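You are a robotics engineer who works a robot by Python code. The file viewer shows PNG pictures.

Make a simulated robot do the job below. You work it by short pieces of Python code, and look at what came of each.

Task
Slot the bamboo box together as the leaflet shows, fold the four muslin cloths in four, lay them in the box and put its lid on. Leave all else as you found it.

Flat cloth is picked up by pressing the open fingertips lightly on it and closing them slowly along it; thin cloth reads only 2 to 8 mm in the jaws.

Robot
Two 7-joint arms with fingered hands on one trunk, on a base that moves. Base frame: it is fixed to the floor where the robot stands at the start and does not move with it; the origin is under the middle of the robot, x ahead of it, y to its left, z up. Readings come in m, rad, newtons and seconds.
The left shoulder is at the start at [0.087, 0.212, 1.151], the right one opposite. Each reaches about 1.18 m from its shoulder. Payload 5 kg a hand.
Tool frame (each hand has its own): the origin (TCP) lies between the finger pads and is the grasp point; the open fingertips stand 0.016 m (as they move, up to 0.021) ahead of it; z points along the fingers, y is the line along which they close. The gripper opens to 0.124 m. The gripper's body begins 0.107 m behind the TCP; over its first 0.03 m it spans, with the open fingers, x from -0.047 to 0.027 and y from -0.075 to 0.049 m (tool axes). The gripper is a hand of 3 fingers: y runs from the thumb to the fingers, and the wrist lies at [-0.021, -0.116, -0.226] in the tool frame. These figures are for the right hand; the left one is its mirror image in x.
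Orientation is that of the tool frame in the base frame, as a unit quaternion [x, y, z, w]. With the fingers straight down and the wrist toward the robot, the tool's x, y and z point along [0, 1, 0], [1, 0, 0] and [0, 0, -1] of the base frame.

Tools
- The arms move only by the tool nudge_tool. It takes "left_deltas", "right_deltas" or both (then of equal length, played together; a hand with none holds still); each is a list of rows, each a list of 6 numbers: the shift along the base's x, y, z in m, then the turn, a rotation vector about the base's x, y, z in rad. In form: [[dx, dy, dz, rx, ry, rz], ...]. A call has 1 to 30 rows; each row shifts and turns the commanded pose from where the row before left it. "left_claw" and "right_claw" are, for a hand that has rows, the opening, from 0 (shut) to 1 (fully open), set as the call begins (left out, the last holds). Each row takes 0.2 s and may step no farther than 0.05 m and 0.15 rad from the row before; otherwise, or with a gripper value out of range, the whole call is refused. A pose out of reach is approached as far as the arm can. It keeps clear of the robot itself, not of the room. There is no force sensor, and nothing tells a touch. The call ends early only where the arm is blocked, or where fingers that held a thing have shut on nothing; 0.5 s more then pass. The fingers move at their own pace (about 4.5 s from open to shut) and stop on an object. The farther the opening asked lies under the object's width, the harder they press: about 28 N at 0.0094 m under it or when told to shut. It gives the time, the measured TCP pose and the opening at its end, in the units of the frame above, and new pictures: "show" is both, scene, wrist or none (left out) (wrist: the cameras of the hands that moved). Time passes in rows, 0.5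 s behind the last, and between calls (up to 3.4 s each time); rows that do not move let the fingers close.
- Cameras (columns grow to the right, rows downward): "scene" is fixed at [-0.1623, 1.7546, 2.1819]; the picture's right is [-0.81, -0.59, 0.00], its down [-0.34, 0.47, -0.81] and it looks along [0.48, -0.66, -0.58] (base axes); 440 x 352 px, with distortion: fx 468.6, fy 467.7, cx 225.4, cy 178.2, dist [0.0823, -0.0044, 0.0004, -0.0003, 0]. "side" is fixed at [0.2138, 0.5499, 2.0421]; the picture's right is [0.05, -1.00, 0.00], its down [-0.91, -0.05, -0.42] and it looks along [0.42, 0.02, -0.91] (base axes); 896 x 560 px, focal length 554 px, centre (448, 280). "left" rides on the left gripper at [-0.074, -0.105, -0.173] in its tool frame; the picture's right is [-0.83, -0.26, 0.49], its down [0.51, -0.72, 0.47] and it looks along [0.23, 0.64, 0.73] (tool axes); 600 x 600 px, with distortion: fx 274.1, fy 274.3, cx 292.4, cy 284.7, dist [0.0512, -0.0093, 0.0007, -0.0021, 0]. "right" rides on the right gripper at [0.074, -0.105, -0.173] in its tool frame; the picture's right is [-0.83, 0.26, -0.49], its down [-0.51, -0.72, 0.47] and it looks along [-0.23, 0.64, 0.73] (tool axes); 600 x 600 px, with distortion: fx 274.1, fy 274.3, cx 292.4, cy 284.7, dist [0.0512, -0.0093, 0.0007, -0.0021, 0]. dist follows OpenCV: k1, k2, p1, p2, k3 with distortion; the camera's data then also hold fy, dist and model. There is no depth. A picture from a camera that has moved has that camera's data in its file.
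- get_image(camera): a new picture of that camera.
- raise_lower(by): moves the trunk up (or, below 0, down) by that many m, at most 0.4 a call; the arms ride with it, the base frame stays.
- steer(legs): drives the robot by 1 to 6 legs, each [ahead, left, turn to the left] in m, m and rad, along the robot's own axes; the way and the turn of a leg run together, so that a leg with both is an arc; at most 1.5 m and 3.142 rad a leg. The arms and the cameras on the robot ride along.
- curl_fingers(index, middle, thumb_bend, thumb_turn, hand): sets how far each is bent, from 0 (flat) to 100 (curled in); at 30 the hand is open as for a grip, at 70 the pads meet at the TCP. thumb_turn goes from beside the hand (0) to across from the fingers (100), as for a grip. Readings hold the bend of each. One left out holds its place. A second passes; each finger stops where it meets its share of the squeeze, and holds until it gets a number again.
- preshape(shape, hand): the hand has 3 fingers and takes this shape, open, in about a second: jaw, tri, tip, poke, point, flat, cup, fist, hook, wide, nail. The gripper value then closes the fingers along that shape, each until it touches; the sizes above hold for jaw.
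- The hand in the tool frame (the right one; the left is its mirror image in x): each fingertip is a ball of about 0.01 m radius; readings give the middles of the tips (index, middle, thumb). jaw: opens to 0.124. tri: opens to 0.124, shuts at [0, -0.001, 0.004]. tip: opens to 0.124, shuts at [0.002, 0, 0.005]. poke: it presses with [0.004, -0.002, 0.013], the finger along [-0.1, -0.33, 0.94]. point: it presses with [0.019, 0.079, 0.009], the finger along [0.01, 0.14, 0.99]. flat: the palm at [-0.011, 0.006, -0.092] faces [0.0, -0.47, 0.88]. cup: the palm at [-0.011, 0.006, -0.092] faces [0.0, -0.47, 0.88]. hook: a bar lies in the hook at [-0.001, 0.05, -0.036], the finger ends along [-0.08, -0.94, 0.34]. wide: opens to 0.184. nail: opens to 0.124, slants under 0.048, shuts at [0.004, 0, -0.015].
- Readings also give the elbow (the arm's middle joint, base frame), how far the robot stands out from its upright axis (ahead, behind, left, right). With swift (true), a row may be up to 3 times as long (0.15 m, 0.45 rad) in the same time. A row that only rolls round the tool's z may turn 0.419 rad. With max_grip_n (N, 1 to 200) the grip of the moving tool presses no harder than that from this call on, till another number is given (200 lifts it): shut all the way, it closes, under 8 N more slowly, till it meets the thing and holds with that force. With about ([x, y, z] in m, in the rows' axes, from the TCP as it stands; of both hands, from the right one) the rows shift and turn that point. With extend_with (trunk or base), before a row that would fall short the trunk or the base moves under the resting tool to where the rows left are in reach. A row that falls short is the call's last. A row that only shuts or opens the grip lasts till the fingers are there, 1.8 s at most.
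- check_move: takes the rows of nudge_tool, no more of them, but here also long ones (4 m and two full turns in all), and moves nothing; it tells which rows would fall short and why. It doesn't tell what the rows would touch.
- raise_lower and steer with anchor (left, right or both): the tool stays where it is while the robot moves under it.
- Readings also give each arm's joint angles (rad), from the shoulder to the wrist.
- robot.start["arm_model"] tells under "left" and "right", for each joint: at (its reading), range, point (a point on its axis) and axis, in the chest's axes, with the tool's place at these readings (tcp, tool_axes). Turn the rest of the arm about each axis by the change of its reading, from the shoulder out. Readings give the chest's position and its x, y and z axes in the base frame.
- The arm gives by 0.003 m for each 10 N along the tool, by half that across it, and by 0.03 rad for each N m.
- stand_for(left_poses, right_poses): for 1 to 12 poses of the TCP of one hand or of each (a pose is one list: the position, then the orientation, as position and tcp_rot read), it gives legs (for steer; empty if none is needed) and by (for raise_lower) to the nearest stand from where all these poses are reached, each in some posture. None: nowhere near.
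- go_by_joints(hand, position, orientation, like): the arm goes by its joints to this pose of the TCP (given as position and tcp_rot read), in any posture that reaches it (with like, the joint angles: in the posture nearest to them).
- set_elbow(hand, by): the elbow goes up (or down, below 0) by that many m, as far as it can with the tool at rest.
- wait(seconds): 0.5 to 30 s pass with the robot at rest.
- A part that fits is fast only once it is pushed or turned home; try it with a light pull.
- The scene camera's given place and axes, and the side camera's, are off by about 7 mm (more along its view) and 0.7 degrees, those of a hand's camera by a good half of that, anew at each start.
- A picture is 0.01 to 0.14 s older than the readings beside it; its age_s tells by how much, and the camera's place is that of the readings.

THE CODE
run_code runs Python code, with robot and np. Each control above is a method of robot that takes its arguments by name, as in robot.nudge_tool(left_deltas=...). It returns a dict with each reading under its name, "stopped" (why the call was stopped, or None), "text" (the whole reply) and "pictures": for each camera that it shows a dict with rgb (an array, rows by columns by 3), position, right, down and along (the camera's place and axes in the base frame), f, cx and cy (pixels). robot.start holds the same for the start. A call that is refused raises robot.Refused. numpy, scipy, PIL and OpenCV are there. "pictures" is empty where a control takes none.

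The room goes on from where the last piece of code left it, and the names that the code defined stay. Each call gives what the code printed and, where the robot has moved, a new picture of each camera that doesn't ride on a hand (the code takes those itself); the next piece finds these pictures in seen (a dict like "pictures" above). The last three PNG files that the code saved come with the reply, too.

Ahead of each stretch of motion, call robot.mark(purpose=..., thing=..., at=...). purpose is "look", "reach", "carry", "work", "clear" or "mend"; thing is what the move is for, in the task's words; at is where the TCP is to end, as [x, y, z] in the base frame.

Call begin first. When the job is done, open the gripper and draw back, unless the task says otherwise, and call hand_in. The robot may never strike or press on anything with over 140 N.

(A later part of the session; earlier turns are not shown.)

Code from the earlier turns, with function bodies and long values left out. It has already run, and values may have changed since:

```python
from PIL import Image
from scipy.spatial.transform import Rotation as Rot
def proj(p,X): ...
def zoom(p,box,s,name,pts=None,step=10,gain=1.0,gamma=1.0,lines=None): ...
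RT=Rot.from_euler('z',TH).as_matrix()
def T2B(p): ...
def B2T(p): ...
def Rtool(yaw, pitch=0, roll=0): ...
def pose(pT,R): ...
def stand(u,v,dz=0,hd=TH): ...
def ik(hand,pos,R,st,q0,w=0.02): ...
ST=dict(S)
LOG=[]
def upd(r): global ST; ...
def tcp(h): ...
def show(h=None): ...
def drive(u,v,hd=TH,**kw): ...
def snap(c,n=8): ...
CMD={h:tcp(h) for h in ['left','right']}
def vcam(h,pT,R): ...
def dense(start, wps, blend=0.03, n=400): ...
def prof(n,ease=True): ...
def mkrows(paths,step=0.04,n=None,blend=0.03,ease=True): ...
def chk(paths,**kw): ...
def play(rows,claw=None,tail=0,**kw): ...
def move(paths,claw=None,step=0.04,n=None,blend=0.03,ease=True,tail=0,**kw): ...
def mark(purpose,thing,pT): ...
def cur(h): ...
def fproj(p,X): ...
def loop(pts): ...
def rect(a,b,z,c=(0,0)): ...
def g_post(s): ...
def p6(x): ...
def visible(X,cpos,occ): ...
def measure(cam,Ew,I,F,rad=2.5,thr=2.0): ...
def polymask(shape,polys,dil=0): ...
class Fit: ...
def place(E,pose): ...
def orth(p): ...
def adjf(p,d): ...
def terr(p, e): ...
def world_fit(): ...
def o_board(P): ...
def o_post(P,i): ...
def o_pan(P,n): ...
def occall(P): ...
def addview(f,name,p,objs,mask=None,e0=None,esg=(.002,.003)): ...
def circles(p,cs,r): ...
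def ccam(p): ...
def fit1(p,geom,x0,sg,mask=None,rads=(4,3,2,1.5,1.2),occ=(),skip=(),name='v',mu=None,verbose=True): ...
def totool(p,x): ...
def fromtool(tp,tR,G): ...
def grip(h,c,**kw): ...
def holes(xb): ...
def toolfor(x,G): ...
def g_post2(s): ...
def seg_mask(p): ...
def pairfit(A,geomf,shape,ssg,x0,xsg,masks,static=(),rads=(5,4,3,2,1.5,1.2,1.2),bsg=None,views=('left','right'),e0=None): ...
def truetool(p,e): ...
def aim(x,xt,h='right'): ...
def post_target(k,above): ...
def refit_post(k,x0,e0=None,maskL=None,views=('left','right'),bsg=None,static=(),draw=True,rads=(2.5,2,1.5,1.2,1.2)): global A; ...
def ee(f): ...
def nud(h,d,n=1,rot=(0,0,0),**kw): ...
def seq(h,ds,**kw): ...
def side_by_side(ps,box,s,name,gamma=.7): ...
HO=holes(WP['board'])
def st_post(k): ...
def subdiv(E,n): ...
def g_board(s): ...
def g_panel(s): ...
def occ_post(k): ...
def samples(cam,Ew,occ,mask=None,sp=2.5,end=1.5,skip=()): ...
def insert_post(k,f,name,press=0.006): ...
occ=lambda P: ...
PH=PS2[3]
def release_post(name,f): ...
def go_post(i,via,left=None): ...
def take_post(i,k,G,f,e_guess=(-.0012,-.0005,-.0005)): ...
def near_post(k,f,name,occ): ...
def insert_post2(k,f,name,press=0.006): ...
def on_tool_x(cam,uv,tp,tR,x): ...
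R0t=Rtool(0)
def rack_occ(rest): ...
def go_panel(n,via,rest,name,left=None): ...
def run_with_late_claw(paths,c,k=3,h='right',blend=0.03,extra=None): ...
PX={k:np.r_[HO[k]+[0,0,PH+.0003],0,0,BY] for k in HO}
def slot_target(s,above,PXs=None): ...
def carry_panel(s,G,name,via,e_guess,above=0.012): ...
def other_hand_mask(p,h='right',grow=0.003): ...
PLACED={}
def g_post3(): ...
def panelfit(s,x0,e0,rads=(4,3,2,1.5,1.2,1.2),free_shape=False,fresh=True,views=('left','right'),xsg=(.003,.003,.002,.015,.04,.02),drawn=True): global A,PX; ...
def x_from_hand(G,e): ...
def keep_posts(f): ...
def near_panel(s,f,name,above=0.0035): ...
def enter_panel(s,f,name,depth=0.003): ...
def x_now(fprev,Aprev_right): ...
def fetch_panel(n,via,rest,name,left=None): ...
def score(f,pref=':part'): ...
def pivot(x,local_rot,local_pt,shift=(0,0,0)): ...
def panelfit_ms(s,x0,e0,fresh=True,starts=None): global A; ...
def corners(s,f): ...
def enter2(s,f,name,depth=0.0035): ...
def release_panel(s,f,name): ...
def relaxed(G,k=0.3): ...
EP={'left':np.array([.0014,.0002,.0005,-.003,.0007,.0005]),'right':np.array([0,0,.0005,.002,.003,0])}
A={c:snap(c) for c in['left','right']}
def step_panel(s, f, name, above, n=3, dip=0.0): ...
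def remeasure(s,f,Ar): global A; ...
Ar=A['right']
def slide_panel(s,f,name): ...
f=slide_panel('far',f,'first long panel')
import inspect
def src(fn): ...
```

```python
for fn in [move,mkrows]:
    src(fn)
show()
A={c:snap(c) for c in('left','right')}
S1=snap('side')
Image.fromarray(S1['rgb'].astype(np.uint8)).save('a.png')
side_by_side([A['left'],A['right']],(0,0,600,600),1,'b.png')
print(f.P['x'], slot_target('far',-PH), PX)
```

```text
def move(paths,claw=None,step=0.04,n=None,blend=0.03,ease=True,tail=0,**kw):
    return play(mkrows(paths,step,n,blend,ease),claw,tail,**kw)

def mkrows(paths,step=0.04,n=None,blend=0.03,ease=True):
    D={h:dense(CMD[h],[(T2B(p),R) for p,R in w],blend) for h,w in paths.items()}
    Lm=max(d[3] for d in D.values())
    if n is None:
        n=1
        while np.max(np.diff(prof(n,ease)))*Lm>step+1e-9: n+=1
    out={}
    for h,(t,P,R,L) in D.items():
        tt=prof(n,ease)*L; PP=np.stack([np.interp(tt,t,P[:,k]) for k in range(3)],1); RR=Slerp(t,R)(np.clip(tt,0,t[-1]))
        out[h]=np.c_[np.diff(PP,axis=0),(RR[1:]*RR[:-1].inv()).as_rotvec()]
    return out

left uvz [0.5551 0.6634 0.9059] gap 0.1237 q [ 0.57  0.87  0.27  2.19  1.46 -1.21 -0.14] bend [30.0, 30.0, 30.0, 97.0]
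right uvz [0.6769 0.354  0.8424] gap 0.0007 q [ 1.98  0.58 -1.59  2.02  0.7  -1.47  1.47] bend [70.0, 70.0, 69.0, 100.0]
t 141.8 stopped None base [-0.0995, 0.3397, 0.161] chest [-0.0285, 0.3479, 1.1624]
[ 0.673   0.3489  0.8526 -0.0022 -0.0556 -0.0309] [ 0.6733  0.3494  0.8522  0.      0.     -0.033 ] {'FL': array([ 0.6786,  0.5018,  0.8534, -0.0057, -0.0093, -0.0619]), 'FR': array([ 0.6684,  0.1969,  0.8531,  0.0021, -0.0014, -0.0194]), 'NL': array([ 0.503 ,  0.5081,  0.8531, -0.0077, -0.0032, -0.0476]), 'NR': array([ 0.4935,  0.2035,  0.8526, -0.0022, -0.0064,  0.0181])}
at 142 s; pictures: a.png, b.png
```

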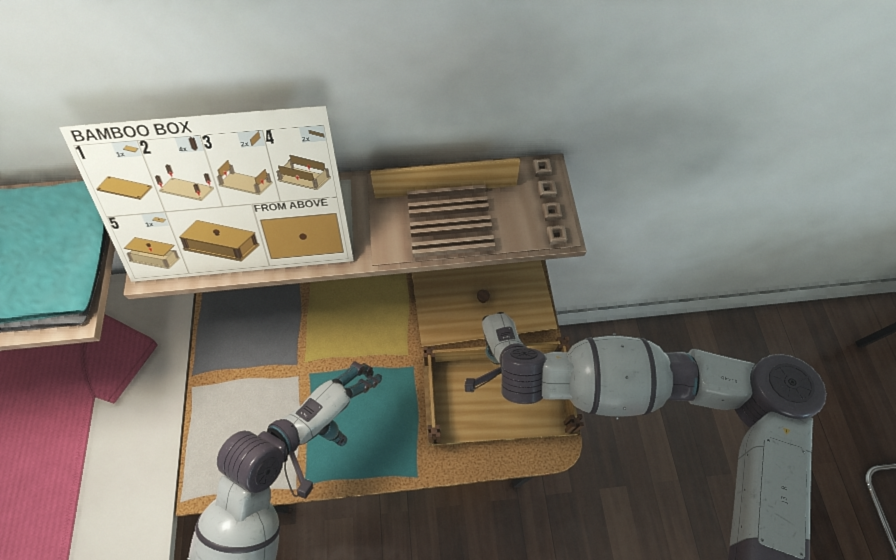

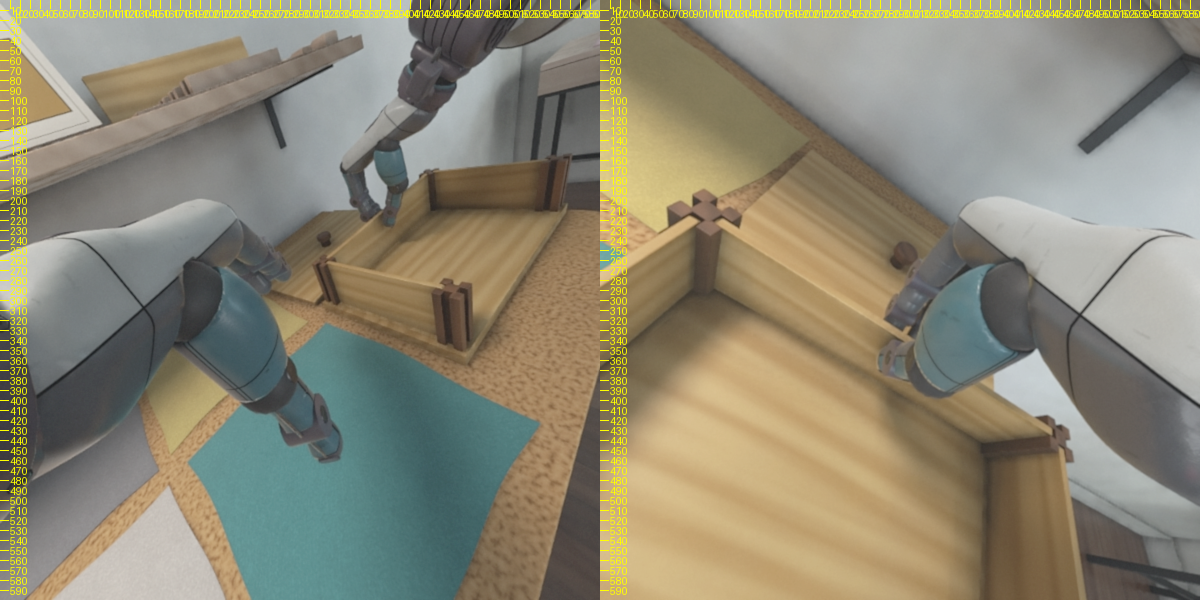

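```python
release_panel('far',f,'first long panel'); PLACED['far']=slot_target('far',-PH)
print(ST['right_finger_gap'],ST['right_fingertips'])
A={c:snap(c) for c in('left','right')}
side_by_side([A['left'],A['right']],(150,100,600,500),1,'b.png')
```

```text
right uvz [0.6769 0.3539 0.8429] meas-cmd mm [-0.3 -0.9  1.7] deg [0.32 0.33 0.04] gap 0.0007 t 142.3
right uvz [0.6768 0.354  0.8426] meas-cmd mm [-0.4 -0.7  1.4] deg [ 0.16  0.34 -0.04] gap 0.0193 t 143.8
0.0193 [[0.0081, 0.0187, 0.0048], [-0.0162, 0.0198, 0.0051], [-0.0006, -0.0215, 0.0046]]
at 144 s; pictures: scene, side, b.png
```

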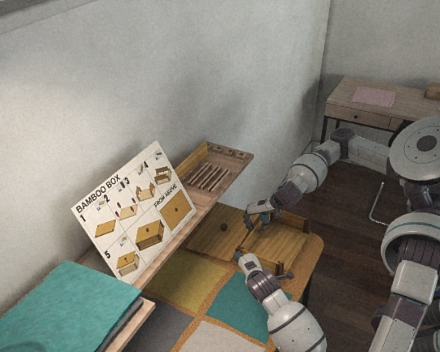

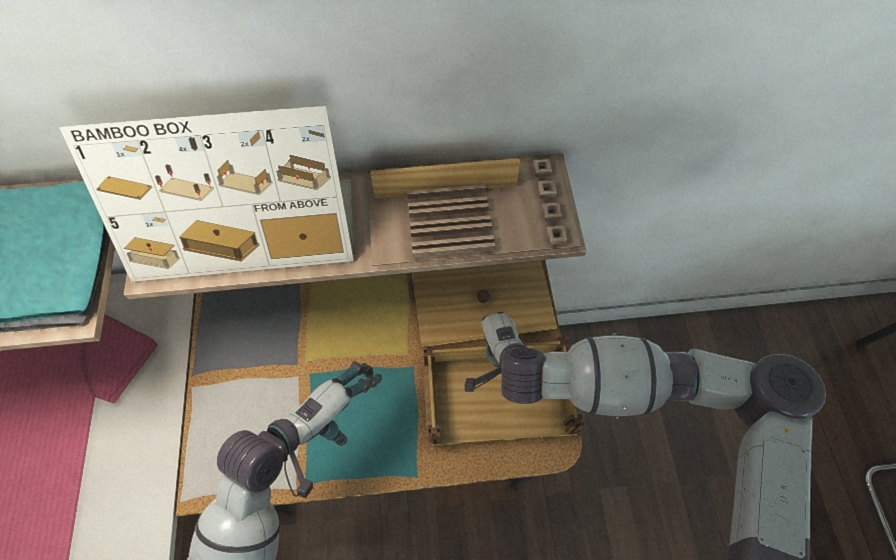

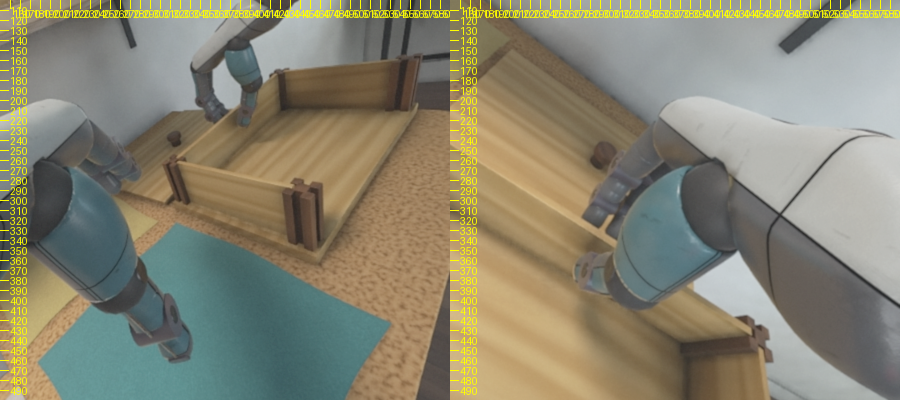

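```python
S1=snap('side')
tp,tR=tcp('right')
def tl(pts): return tp+np.array(pts)@tR.T
lines=[]
for y in (0.05,0.06,0.07):
    lines.append(tl([[0,y,-0.13],[0,y,0.0]]))
cl=ccam(A['left']); 
zoom(cl,(300,60,460,240),5,'a.png',gamma=.7,lines=[proj(cl,L) for L in lines])
cs=ccam(S1)
lines=[tl([[-.03,y,-0.06],[.03,y,-0.06]]) for y in (0.05,0.06,0.07)]
zoom(cs,(460,290,560,380),8,'b.png',gamma=.7,lines=[proj(cs,L) for L in lines])
```

```text
at 144 s; pictures: a.png, b.png
```

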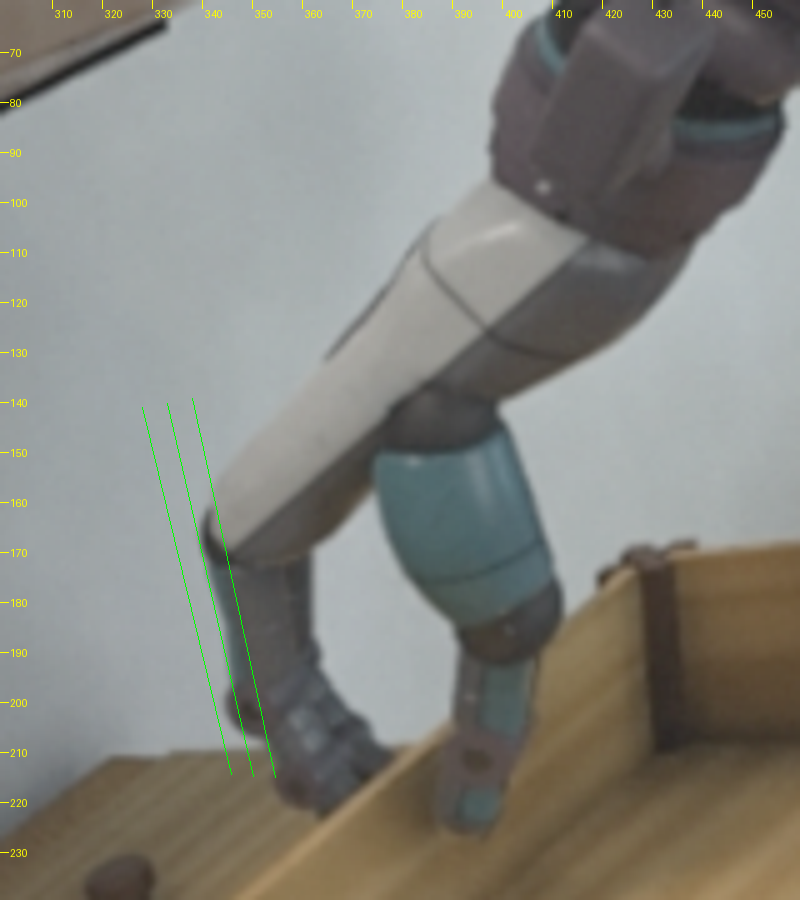

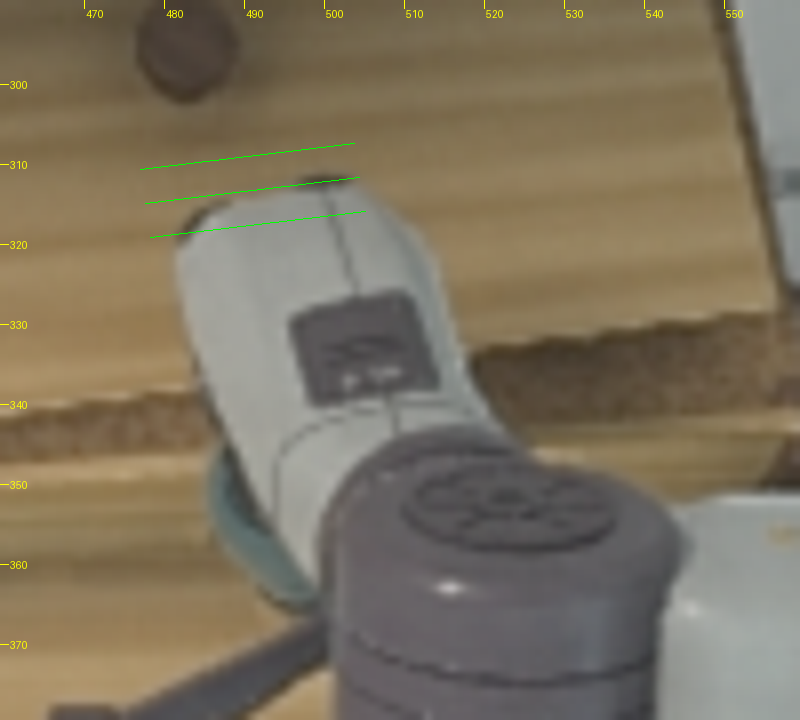

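```python
lines=[[T2B((u,0.177,1.092)),T2B((u,0.40,1.092))] for u in (0.99,1.0,1.01,1.02)]
zoom(cs,(500,135,600,200),9,'a.png',gamma=.8,lines=[proj(cs,np.array(L)) for L in lines])
prev=[p for p in LOG if p['cam']=='right' and B2T(p['tp'])[0]>0.85 and B2T(p['tp'])[2]>1.1]
print([(p['t'],B2T(p['tp'])) for p in prev])
p=ccam(prev[-1])
lines=[[T2B((u,v,1.092)) for v in np.linspace(.2,.7,20)] for u in (0.99,1.0,1.01,1.02)]
zoom(p,(0,0,600,600),2,'b.png',gamma=.8,lines=[proj(p,np.array(L)) for L in lines],step=50)
```

```text
[(33.5, array([0.8592, 0.2301, 1.1693])), (35.8, array([0.8576, 0.232 , 1.1694])), (49.7, array([0.9121, 0.2305, 1.1695])), (51.4, array([0.9121, 0.2312, 1.1696])), (66.3, array([0.9654, 0.2319, 1.1699])), (68.1, array([0.9654, 0.2318, 1.17  ])), (126.6, array([0.8934, 0.4385, 1.1611])), (128.2, array([0.894 , 0.4383, 1.1606]))]
at 144 s; pictures: a.png, b.png
```

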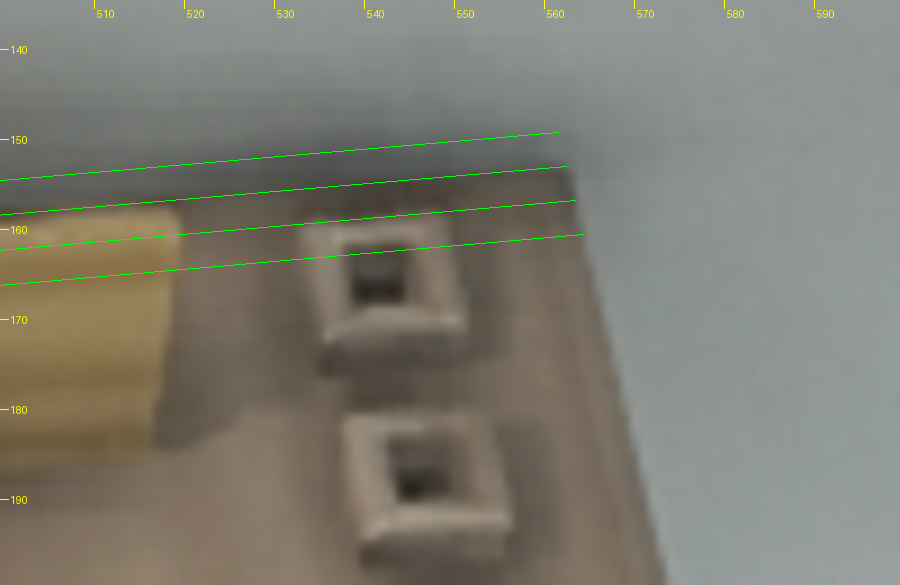

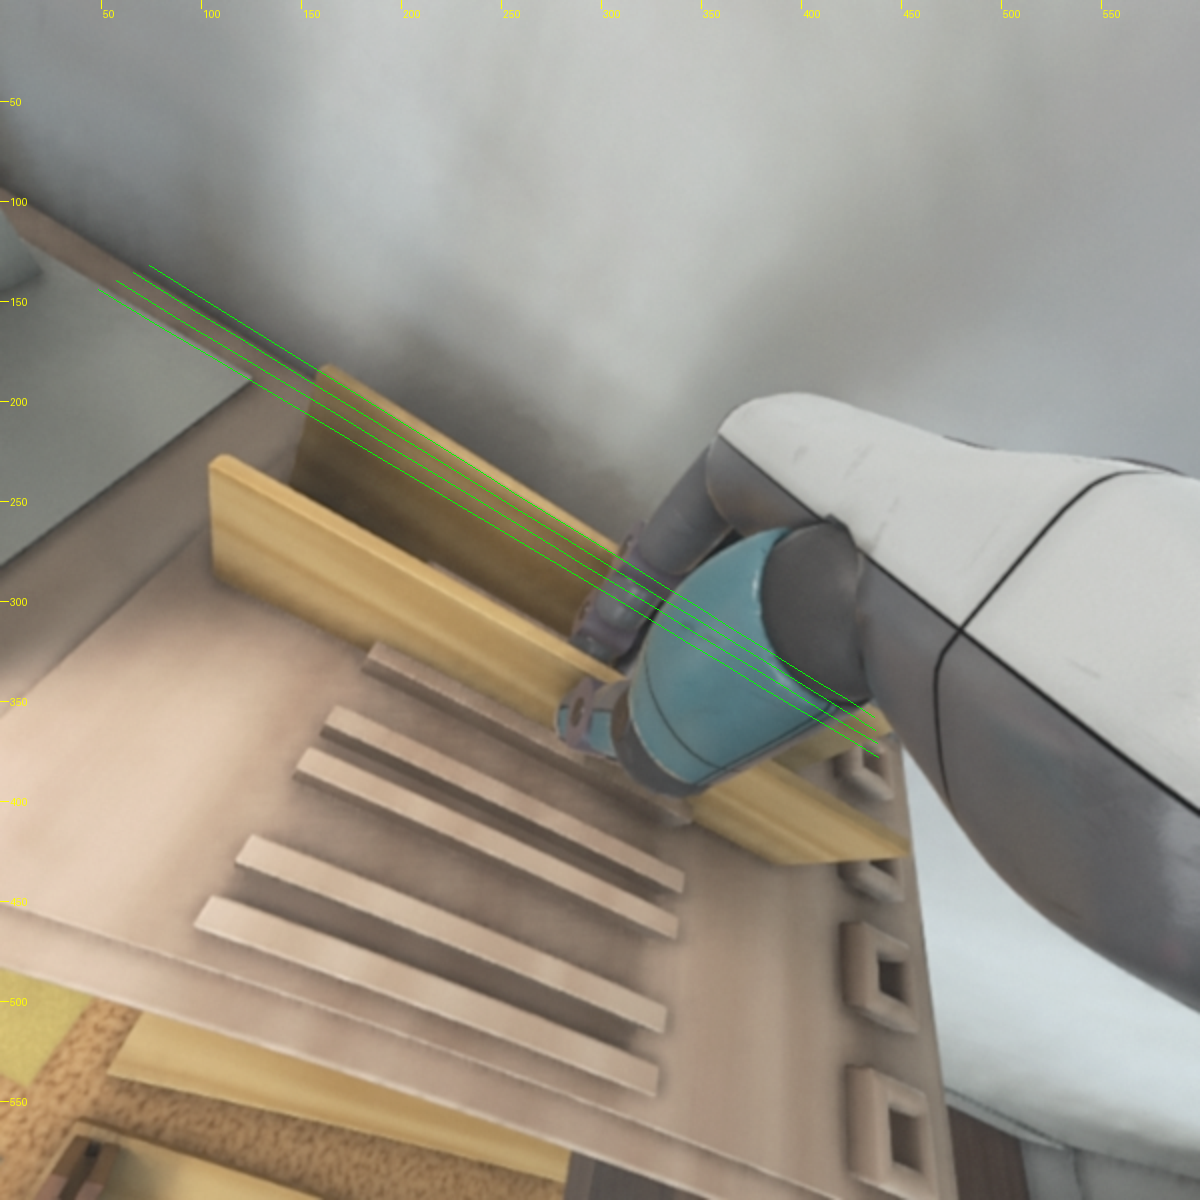

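```python
xt=slot_target('near',0.012); print(xt)
Rn=Rtool(np.degrees(xt[5]),2,0)
r=chk({'right':[((0.677,0.354,0.93),R0t),((0.68,0.42,1.17),R0t),((0.93,0.44,1.2),R0t),((0.66,0.40,1.21),R0t),((0.52,0.36,1.06),Rn),((0.502,0.359,0.93),Rn),((0.502,0.359,0.84),Rn)]})
```

```text
[ 0.498   0.3559  0.9379  0.      0.     -0.0319]
35 rows; every row is in reach
right fingertips at the last pose, as now bent (base frame): [[0.456, 0.444, 0.837], [0.46, 0.42, 0.837], [0.417, 0.431, 0.836]]
at 144 s; pictures: scene, side
```

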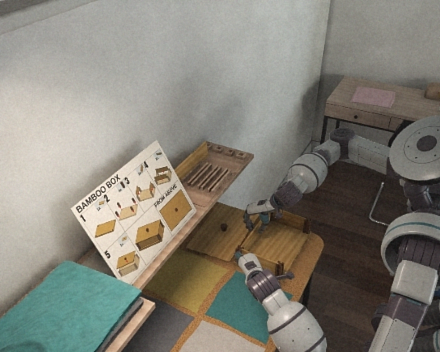

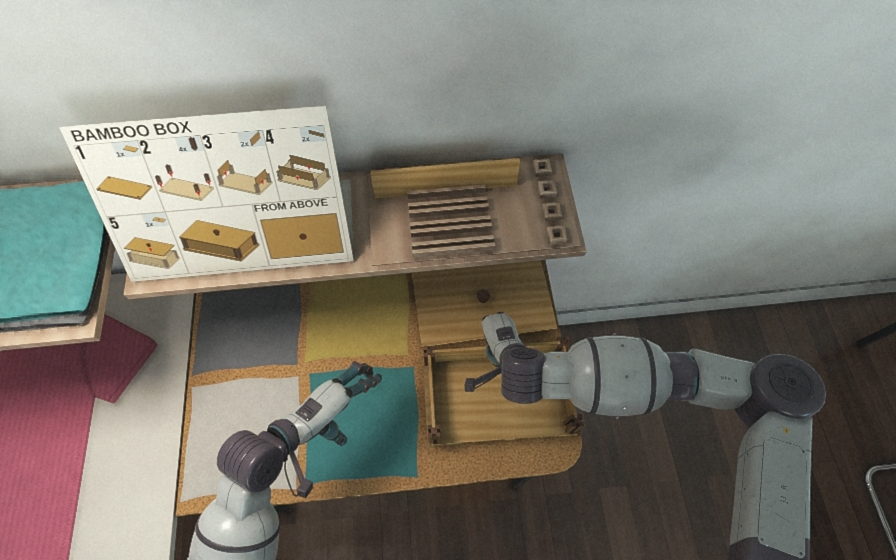

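```python
Gp=fetch_panel('L2',[((0.68,0.42,1.17),R0t)],[],'second long panel')
print(Gp[0], np.degrees(Rot.from_matrix(R0t.T@RT@np.eye(3)).inv().as_rotvec()), ST['right_fingertips'])
```

```text
right uvz [0.9376 0.4386 1.1602] meas-cmd mm [-0.4 -0.6  1.2] deg [-0.07  0.09 -0.12] gap 0.0193 t 148.6
v n262 0.18
panel top in tool [-0.003  -0.0013 -0.0109]
right uvz [0.938  0.4382 1.1598] meas-cmd mm [ 0.1 -1.   0.8] deg [-0.07  0.09 -0.12] gap 0.0007 t 150.2
v n297 0.21
[ 0.9348  0.4361  1.171  -0.0012 -0.0389 -0.0018]
[-0.0021 -0.0032 -0.0112] [127.2792 127.2792   0.    ] [[0.0092, 0.0089, 0.0049], [-0.0168, 0.0097, 0.0053], [-0.0001, -0.0127, 0.0027]]
at 150 s; pictures: scene, side, a.png
```

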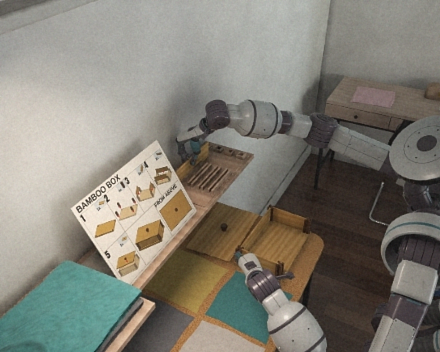

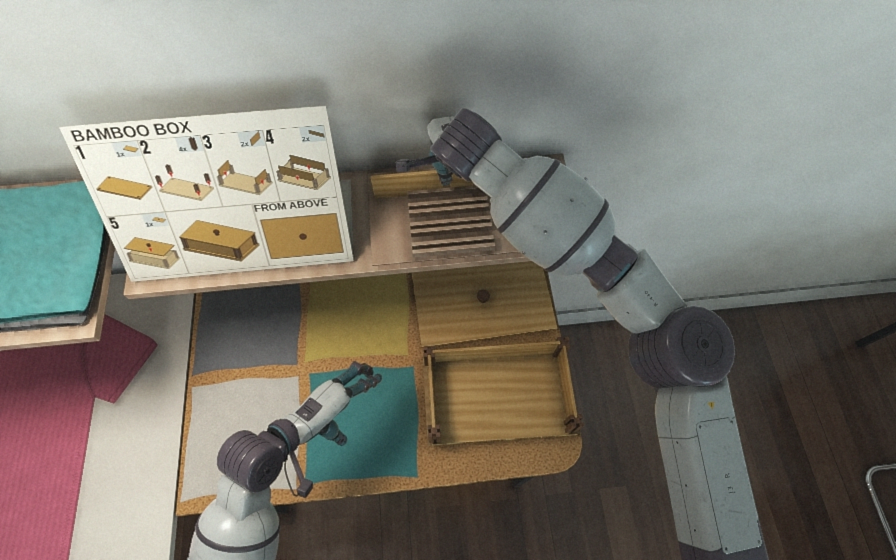

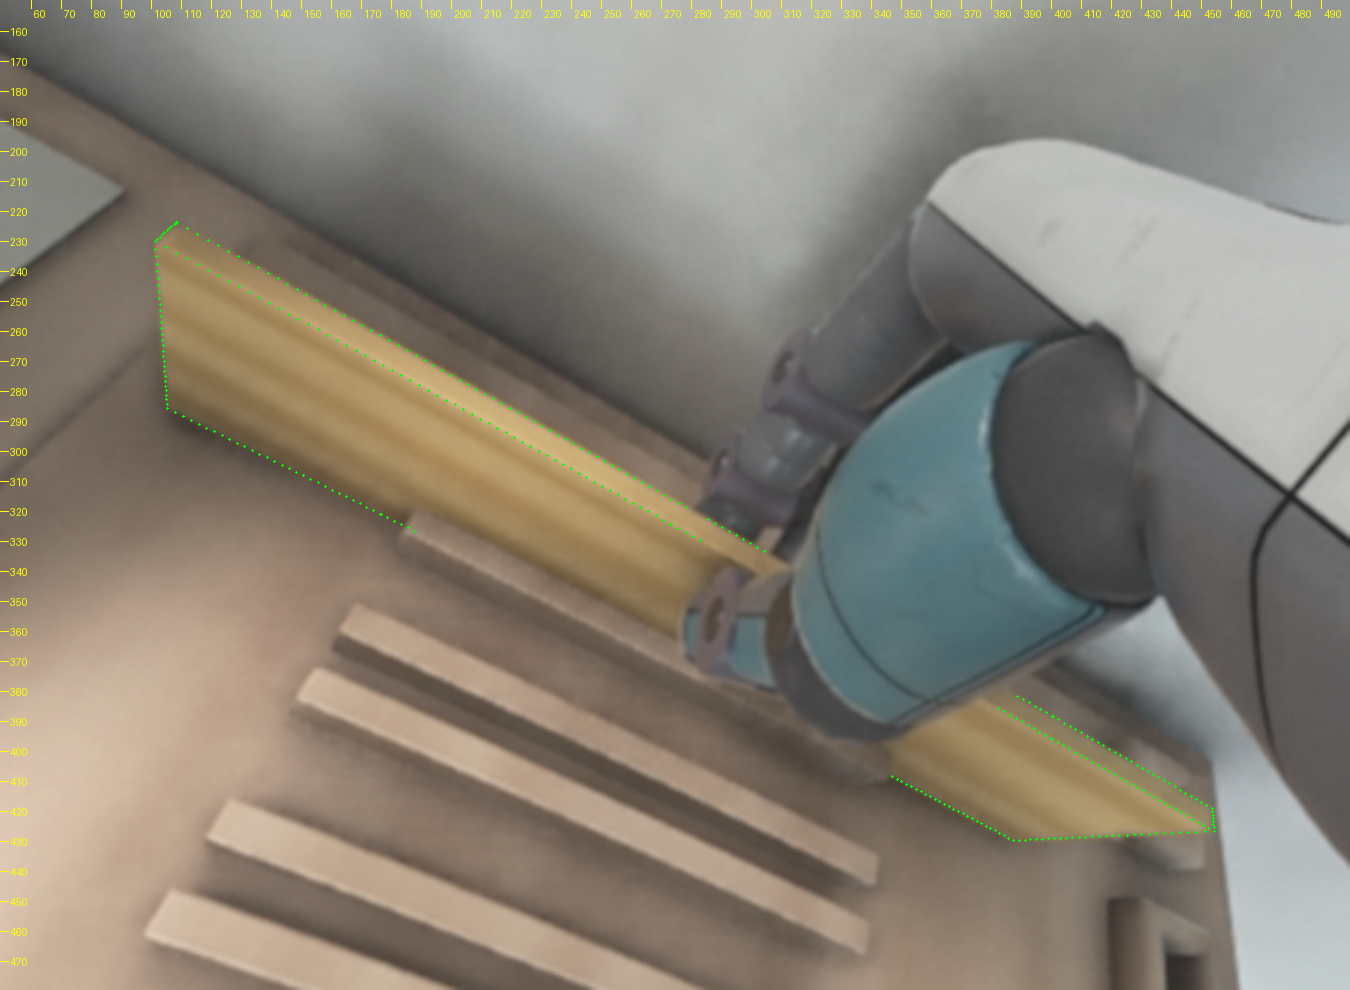

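```python
Gp0=Gp; Gp=relaxed(Gp)
xt=carry_panel('near',Gp,'second long panel',[((0.68,0.40,1.21),R0t),((0.52,0.36,1.07),None)],(0,0,.001),above=0.012)
A={c:snap(c) for c in['left','right']}
f=panelfit('near',x_from_hand(Gp,EP['right']),EP,rads=(4,3,2,1.5,1.2),fresh=False)
f=panelfit_ms('near',f.P['x'],ee(f),fresh=False)
print(corners('near',f),ST['right_fingertips'])
f.draw('right:part',(50,150,520,500),2,'a.png'); f.draw('left:part',(350,80,600,380),3,'b.png')
```

```text
right uvz [0.5002 0.3573 0.9274] meas-cmd mm [-0.6 -0.5  1.7] deg [0.23 0.04 0.18] gap 0.0011 t 154.8
left:board n127 0.13 | left:FL n97 0.08 | left:FR n43 0.11 | left:NL n191 0.11 | left:NR n141 0.27 | left:part n160 0.14 | right:board n120 0.21 | right:FL n68 0.27 | right:FR n0 0.00 | right:NL n134 0.20 | right:NR n131 0.23 | right:part n362 0.14
x [ 0.4981  0.3542  0.9381  0.0048  0.0382 -0.0174] [0.4 0.5 0.4 1.9 2.  1.6] shape [0.0059 0.2905 0.0732] board [ 0.5863  0.3526  0.779   0.      0.     -0.0343]
{'left': array([ 0.0015,  0.0003,  0.0005, -0.0025,  0.0005,  0.0004]), 'right': array([ 0.0002, -0.0015, -0.0006, -0.0004,  0.0034,  0.003 ])}
NR post [ 0.4933  0.2035  0.8527 -0.002  -0.0058  0.0051] panel corner in post frame mm [-0.48  5.79 11.6 ]
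NL post [ 0.5033  0.5082  0.8531 -0.007  -0.0014 -0.0511] panel corner in post frame mm [-5.01 -8.83 12.42]
404 404 242 275 286 404 404 
left:board n126 0.13 | left:FL n97 0.08 | left:FR n43 0.11 | left:NL n192 0.11 | left:NR n140 0.29 | left:part n160 0.14 | right:board n120 0.21 | right:FL n68 0.27 | right:FR n0 0.00 | right:NL n133 0.20 | right:NR n130 0.19 | right:part n361 0.13
x [ 0.4981  0.354   0.9379  0.0055  0.0378 -0.017 ] [0.4 0.5 0.4 1.9 2.  1.6] shape [0.0059 0.2905 0.0732] board [ 0.5864  0.3525  0.779   0.      0.     -0.0341]
{'left': array([ 0.0015,  0.0001,  0.0005, -0.0022,  0.0001,  0.0006]), 'right': array([ 0.0002, -0.0016, -0.0008, -0.0001,  0.0032,  0.0031])}
NR post [ 0.4933  0.2036  0.8526 -0.0018 -0.0051 -0.0019] panel corner in post frame mm [-0.39  5.58 11.35]
NL post [ 0.5033  0.5081  0.853  -0.0068 -0.0016 -0.0508] panel corner in post frame mm [-5.02 -8.83 12.41]

[[-0.3876  5.5809 11.3543]
 [-5.0195  8.8323 12.4073]] [[0.0093, 0.0076, 0.0053], [-0.0154, 0.0088, 0.0054], [0.0008, -0.0126, 0.0029]]
at 155 s; pictures: scene, side, a.png, b.png
```

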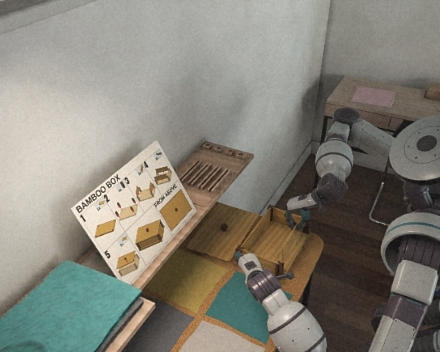

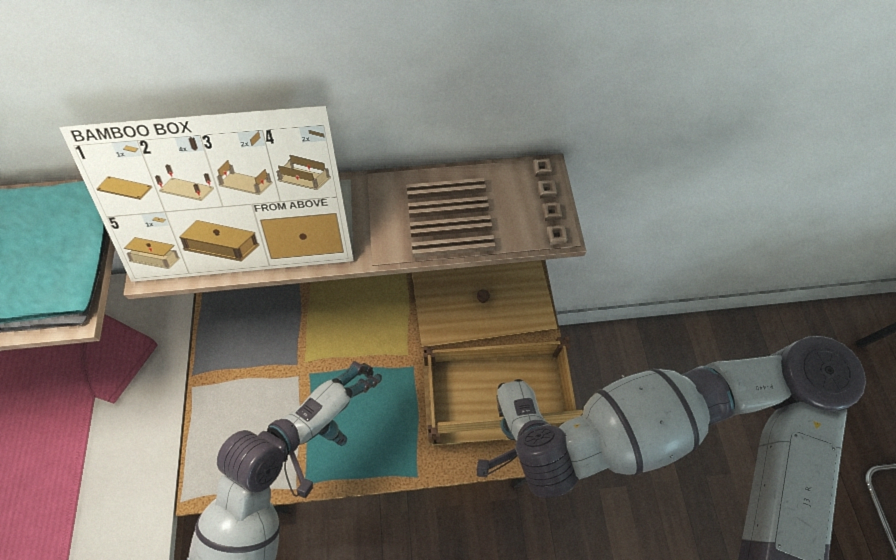

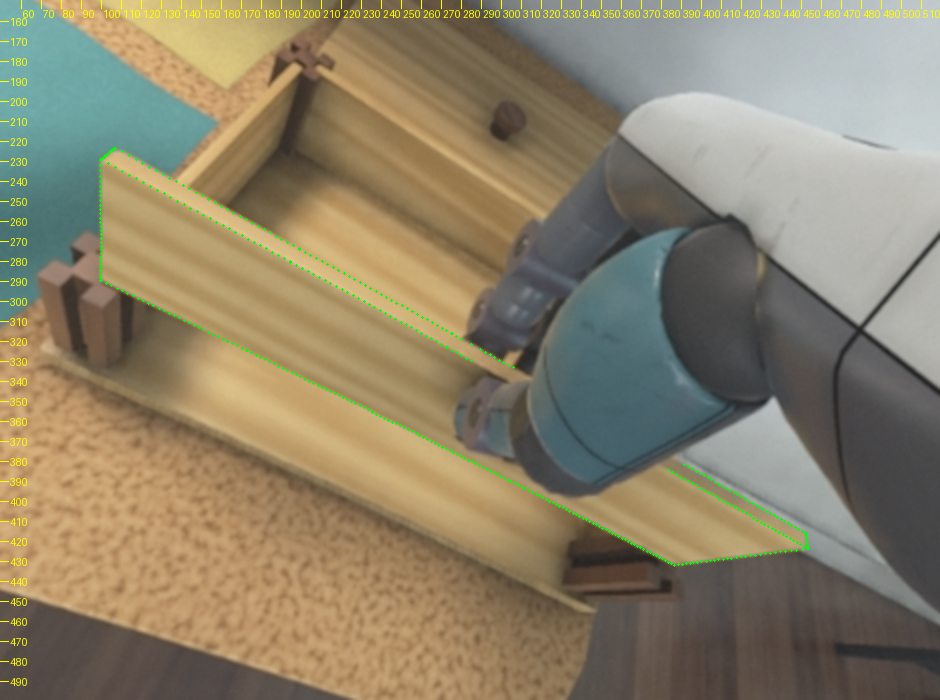

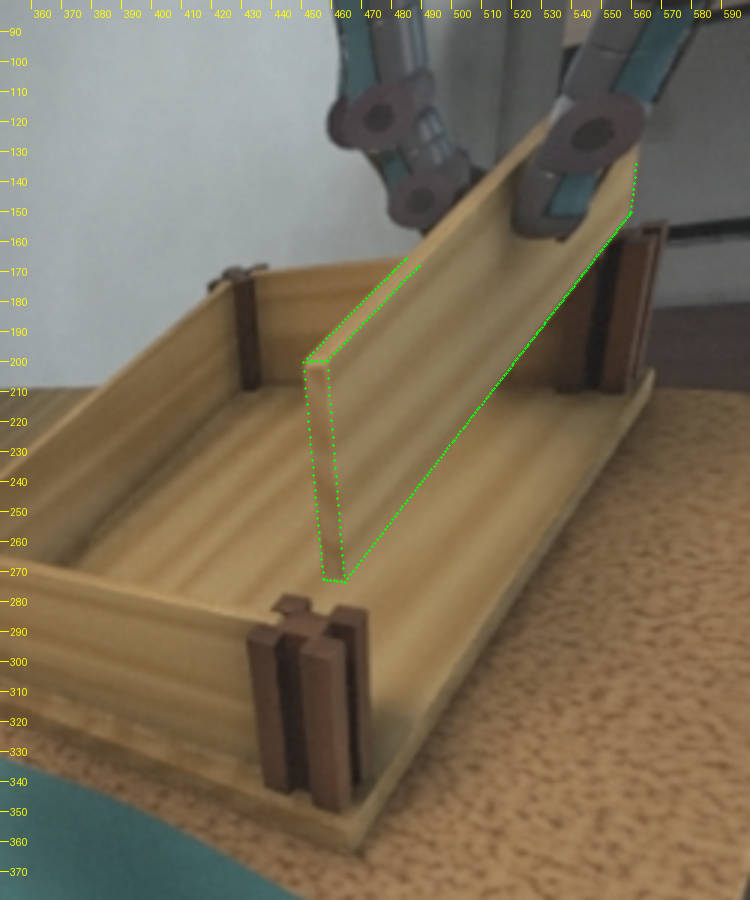

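```python
f=step_panel('near',f,'second long panel',0.005,n=3,dip=0.003)
f.draw('right:part',(50,150,520,500),2,'a.png'); f.draw('left:part',(400,130,600,380),4,'b.png')
```

```text
right uvz [0.5009 0.3596 0.9217] meas-cmd mm [-0.3 -0.6  1.5] deg [ 0.15  0.16 -0.11] gap 0.0011 t 155.9
392 392 392 
left:board n128 0.16 | left:FL n95 0.10 | left:FR n43 0.10 | left:NL n192 0.11 | left:NR n139 0.34 | left:part n163 0.15 | right:board n117 0.26 | right:FL n64 0.31 | right:FR n0 0.00 | right:NL n153 0.22 | right:NR n135 0.13 | right:part n332 0.15
x [ 0.4984  0.3565  0.9324 -0.0091  0.0028 -0.0395] [0.4 0.5 0.4 1.9 2.  1.6] shape [0.0059 0.2905 0.0732] board [ 0.5864  0.3526  0.779   0.      0.     -0.0344]
{'left': array([ 0.0015,  0.    ,  0.0005, -0.0018,  0.0004,  0.0007]), 'right': array([ 0.0001, -0.0015, -0.0009, -0.0007,  0.003 ,  0.0027])}
NR post [ 0.4931  0.2037  0.8527 -0.0013 -0.005  -0.0213] panel corner in post frame mm [-0.75  6.99  7.86]
NL post [ 0.5033  0.5081  0.853  -0.0068 -0.0014 -0.0498] panel corner in post frame mm [ 0.94 -7.17  4.76]

[[-0.7481  6.9913  7.8582]
 [ 0.9403  7.1651  4.7597]] [[0.0093, 0.0076, 0.0053], [-0.0154, 0.0088, 0.0054], [0.0008, -0.0126, 0.0029]]
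at 156 s; pictures: scene, side, a.png, b.png
```

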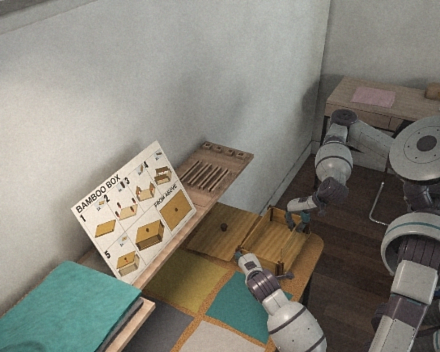

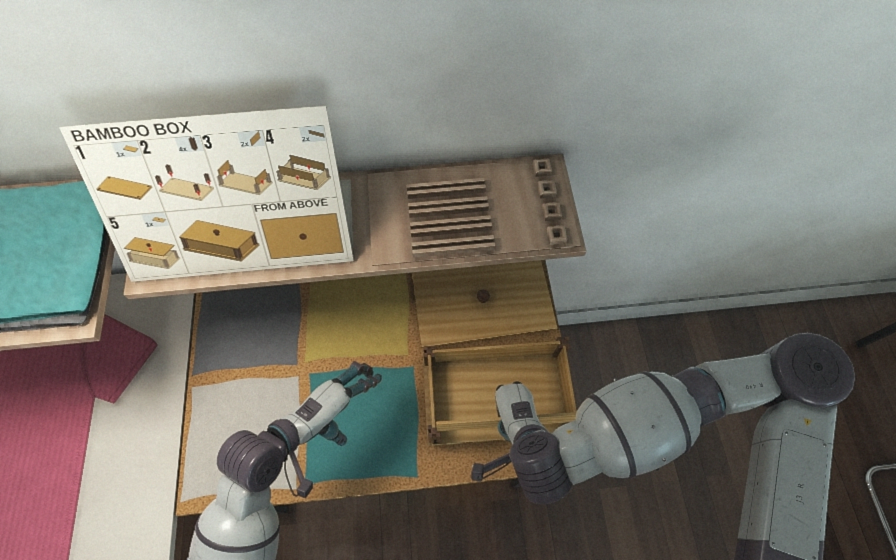

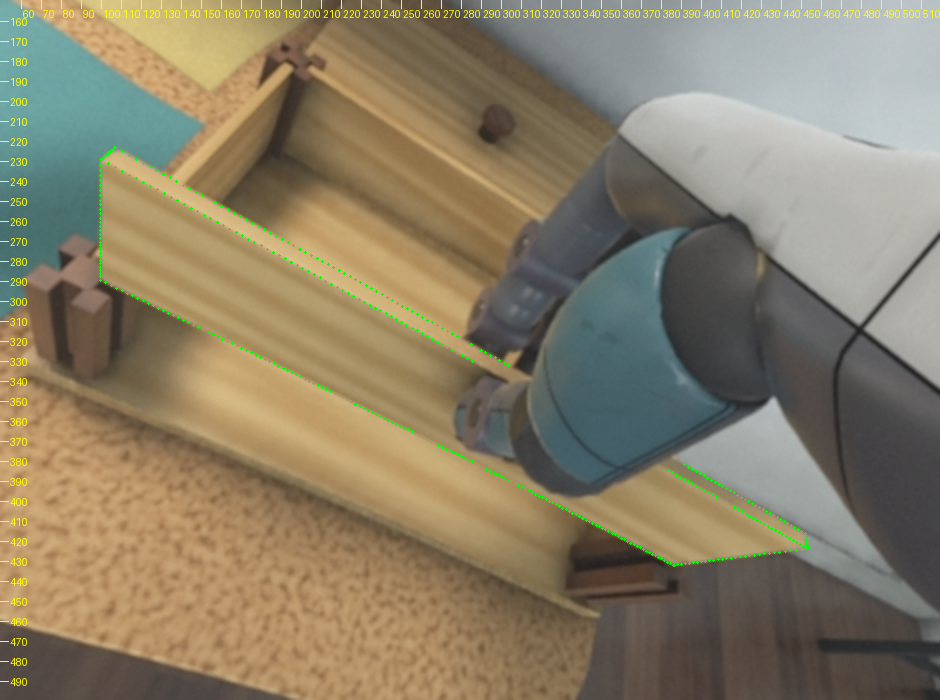

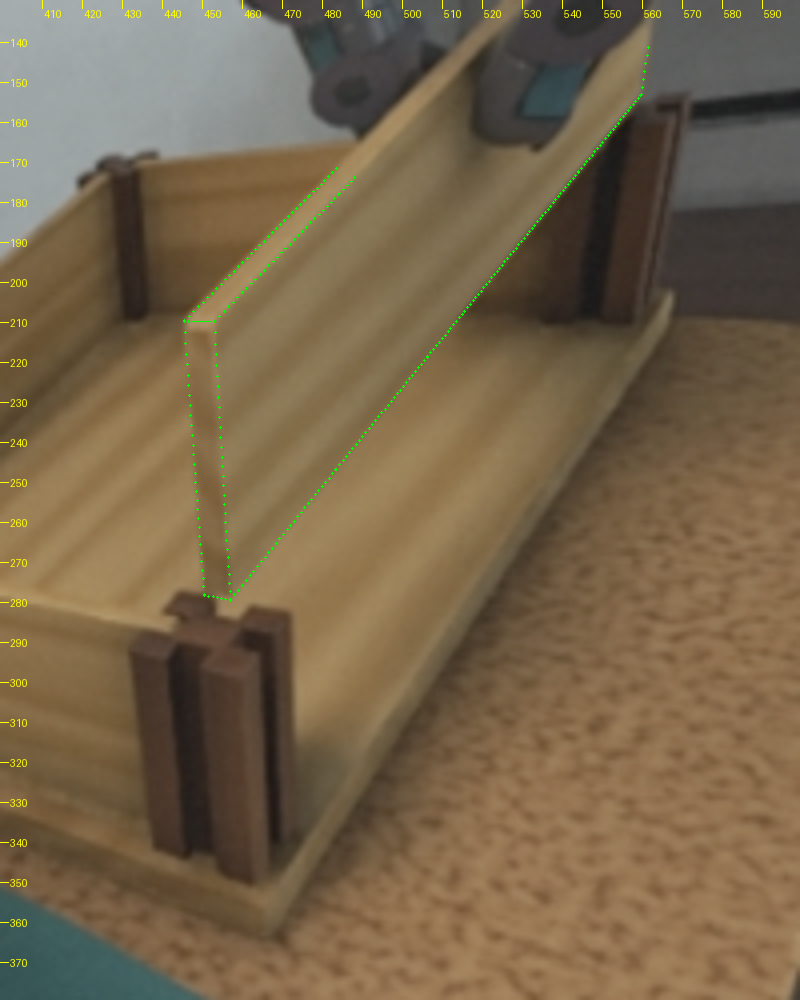

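```python
f=step_panel('near',f,'second long panel',0.0015,n=2,dip=0.003)
f.draw('left:part',(400,130,600,380),4,'b.png')
```

```text
right uvz [0.5008 0.3593 0.9187] meas-cmd mm [-0.2 -1.2  2. ] deg [0.22 0.31 0.03] gap 0.0 t 156.7
385 237 130 
left:board n132 0.17 | left:FL n93 0.09 | left:FR n43 0.14 | left:NL n190 0.09 | left:NR n132 0.25 | left:part n152 0.14 | right:board n122 0.23 | right:FL n70 0.20 | right:FR n0 0.00 | right:NL n149 0.20 | right:NR n127 0.15 | right:part n337 0.17
x [ 0.4974  0.3561  0.9291  0.0049 -0.003  -0.0519] [0.4 0.5 0.4 1.9 2.1 1.6] shape [0.0059 0.2905 0.0732] board [ 0.5864  0.3526  0.779   0.      0.     -0.0344]
{'left': array([ 0.0015,  0.    ,  0.0005, -0.0019,  0.0006,  0.0007]), 'right': array([ 0.0001, -0.0015, -0.0009, -0.0008,  0.0022,  0.0024])}
NR post [ 0.4929  0.2037  0.8527  0.0002 -0.0043 -0.0361] panel corner in post frame mm [-3.15  7.6   2.44]
NL post [ 0.5033  0.5082  0.8531 -0.007  -0.0012 -0.0499] panel corner in post frame mm [ 2.15 -6.58  3.47]

[[-3.1496  7.5961  2.4446]
 [ 2.1499  6.5762  3.4742]] [[0.0093, 0.0076, 0.0053], [-0.0154, 0.0088, 0.0054], [0.0015, -0.0125, 0.0043]]
at 157 s; pictures: scene, side, b.png
```

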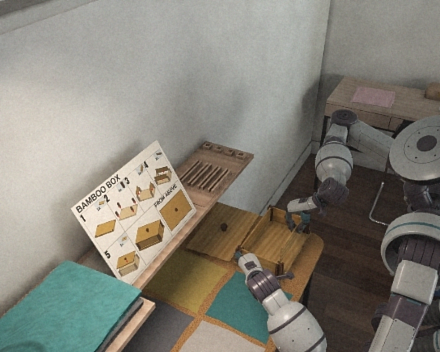

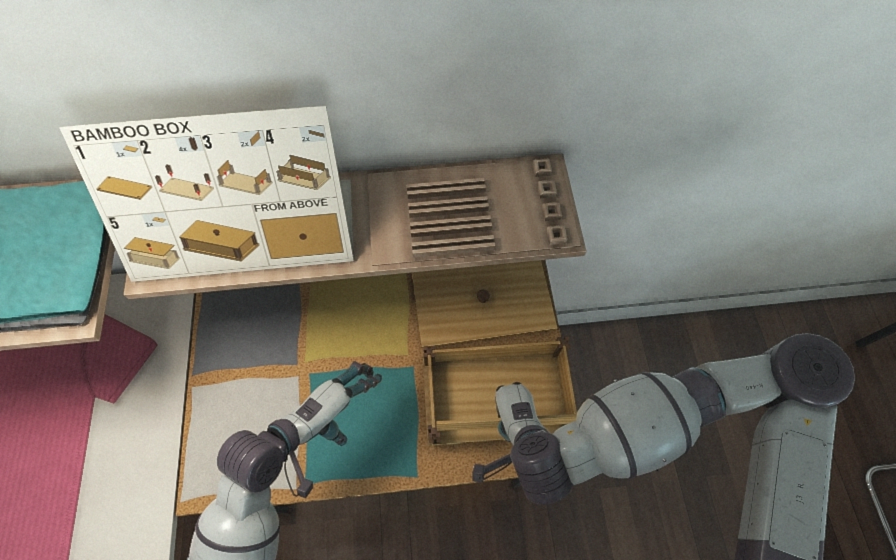

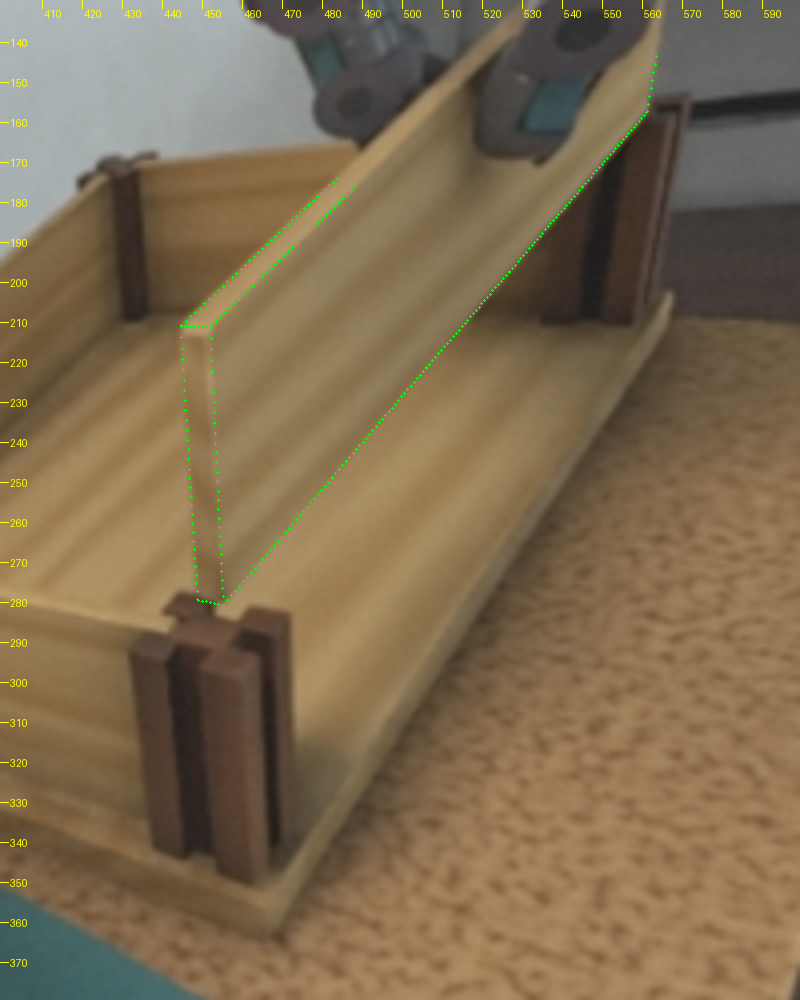

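```python
f=step_panel('near',f,'second long panel',0.001,n=2,dip=0.003)
f.draw('left:part',(400,130,600,380),4,'b.png')
```

```text
right uvz [0.5009 0.3602 0.9181] meas-cmd mm [-0.6 -0.7  2.1] deg [0.1  0.21 0.02] gap 0.0 t 157.4
392 392 392 
left:board n128 0.15 | left:FL n92 0.09 | left:FR n45 0.11 | left:NL n189 0.11 | left:NR n135 0.24 | left:part n154 0.15 | right:board n120 0.32 | right:FL n61 0.21 | right:FR n0 0.00 | right:NL n150 0.21 | right:NR n137 0.16 | right:part n337 0.16
x [ 0.4978  0.3573  0.9286 -0.0121 -0.0003 -0.0351] [0.4 0.5 0.4 2.  2.  1.6] shape [0.0059 0.2905 0.0732] board [ 0.5863  0.3526  0.779   0.      0.     -0.0348]
{'left': array([ 0.0015,  0.0002,  0.0005, -0.0019,  0.0007,  0.0004]), 'right': array([-0.    , -0.0016, -0.0008, -0.0002,  0.003 ,  0.0027])}
NR post [ 0.4929  0.2037  0.8527  0.0012 -0.0035 -0.038 ] panel corner in post frame mm [-0.38  7.61  4.37]
NL post [ 0.5033  0.5083  0.8531 -0.0063 -0.0015 -0.0509] panel corner in post frame mm [-0.01 -6.69  0.45]

[[-0.3785  7.6065  4.3671]
 [-0.0125  6.6945  0.4462]] [[0.0093, 0.0076, 0.0053], [-0.0154, 0.0088, 0.0054], [0.0015, -0.0125, 0.0043]]
at 157 s; pictures: scene, side, b.png
```

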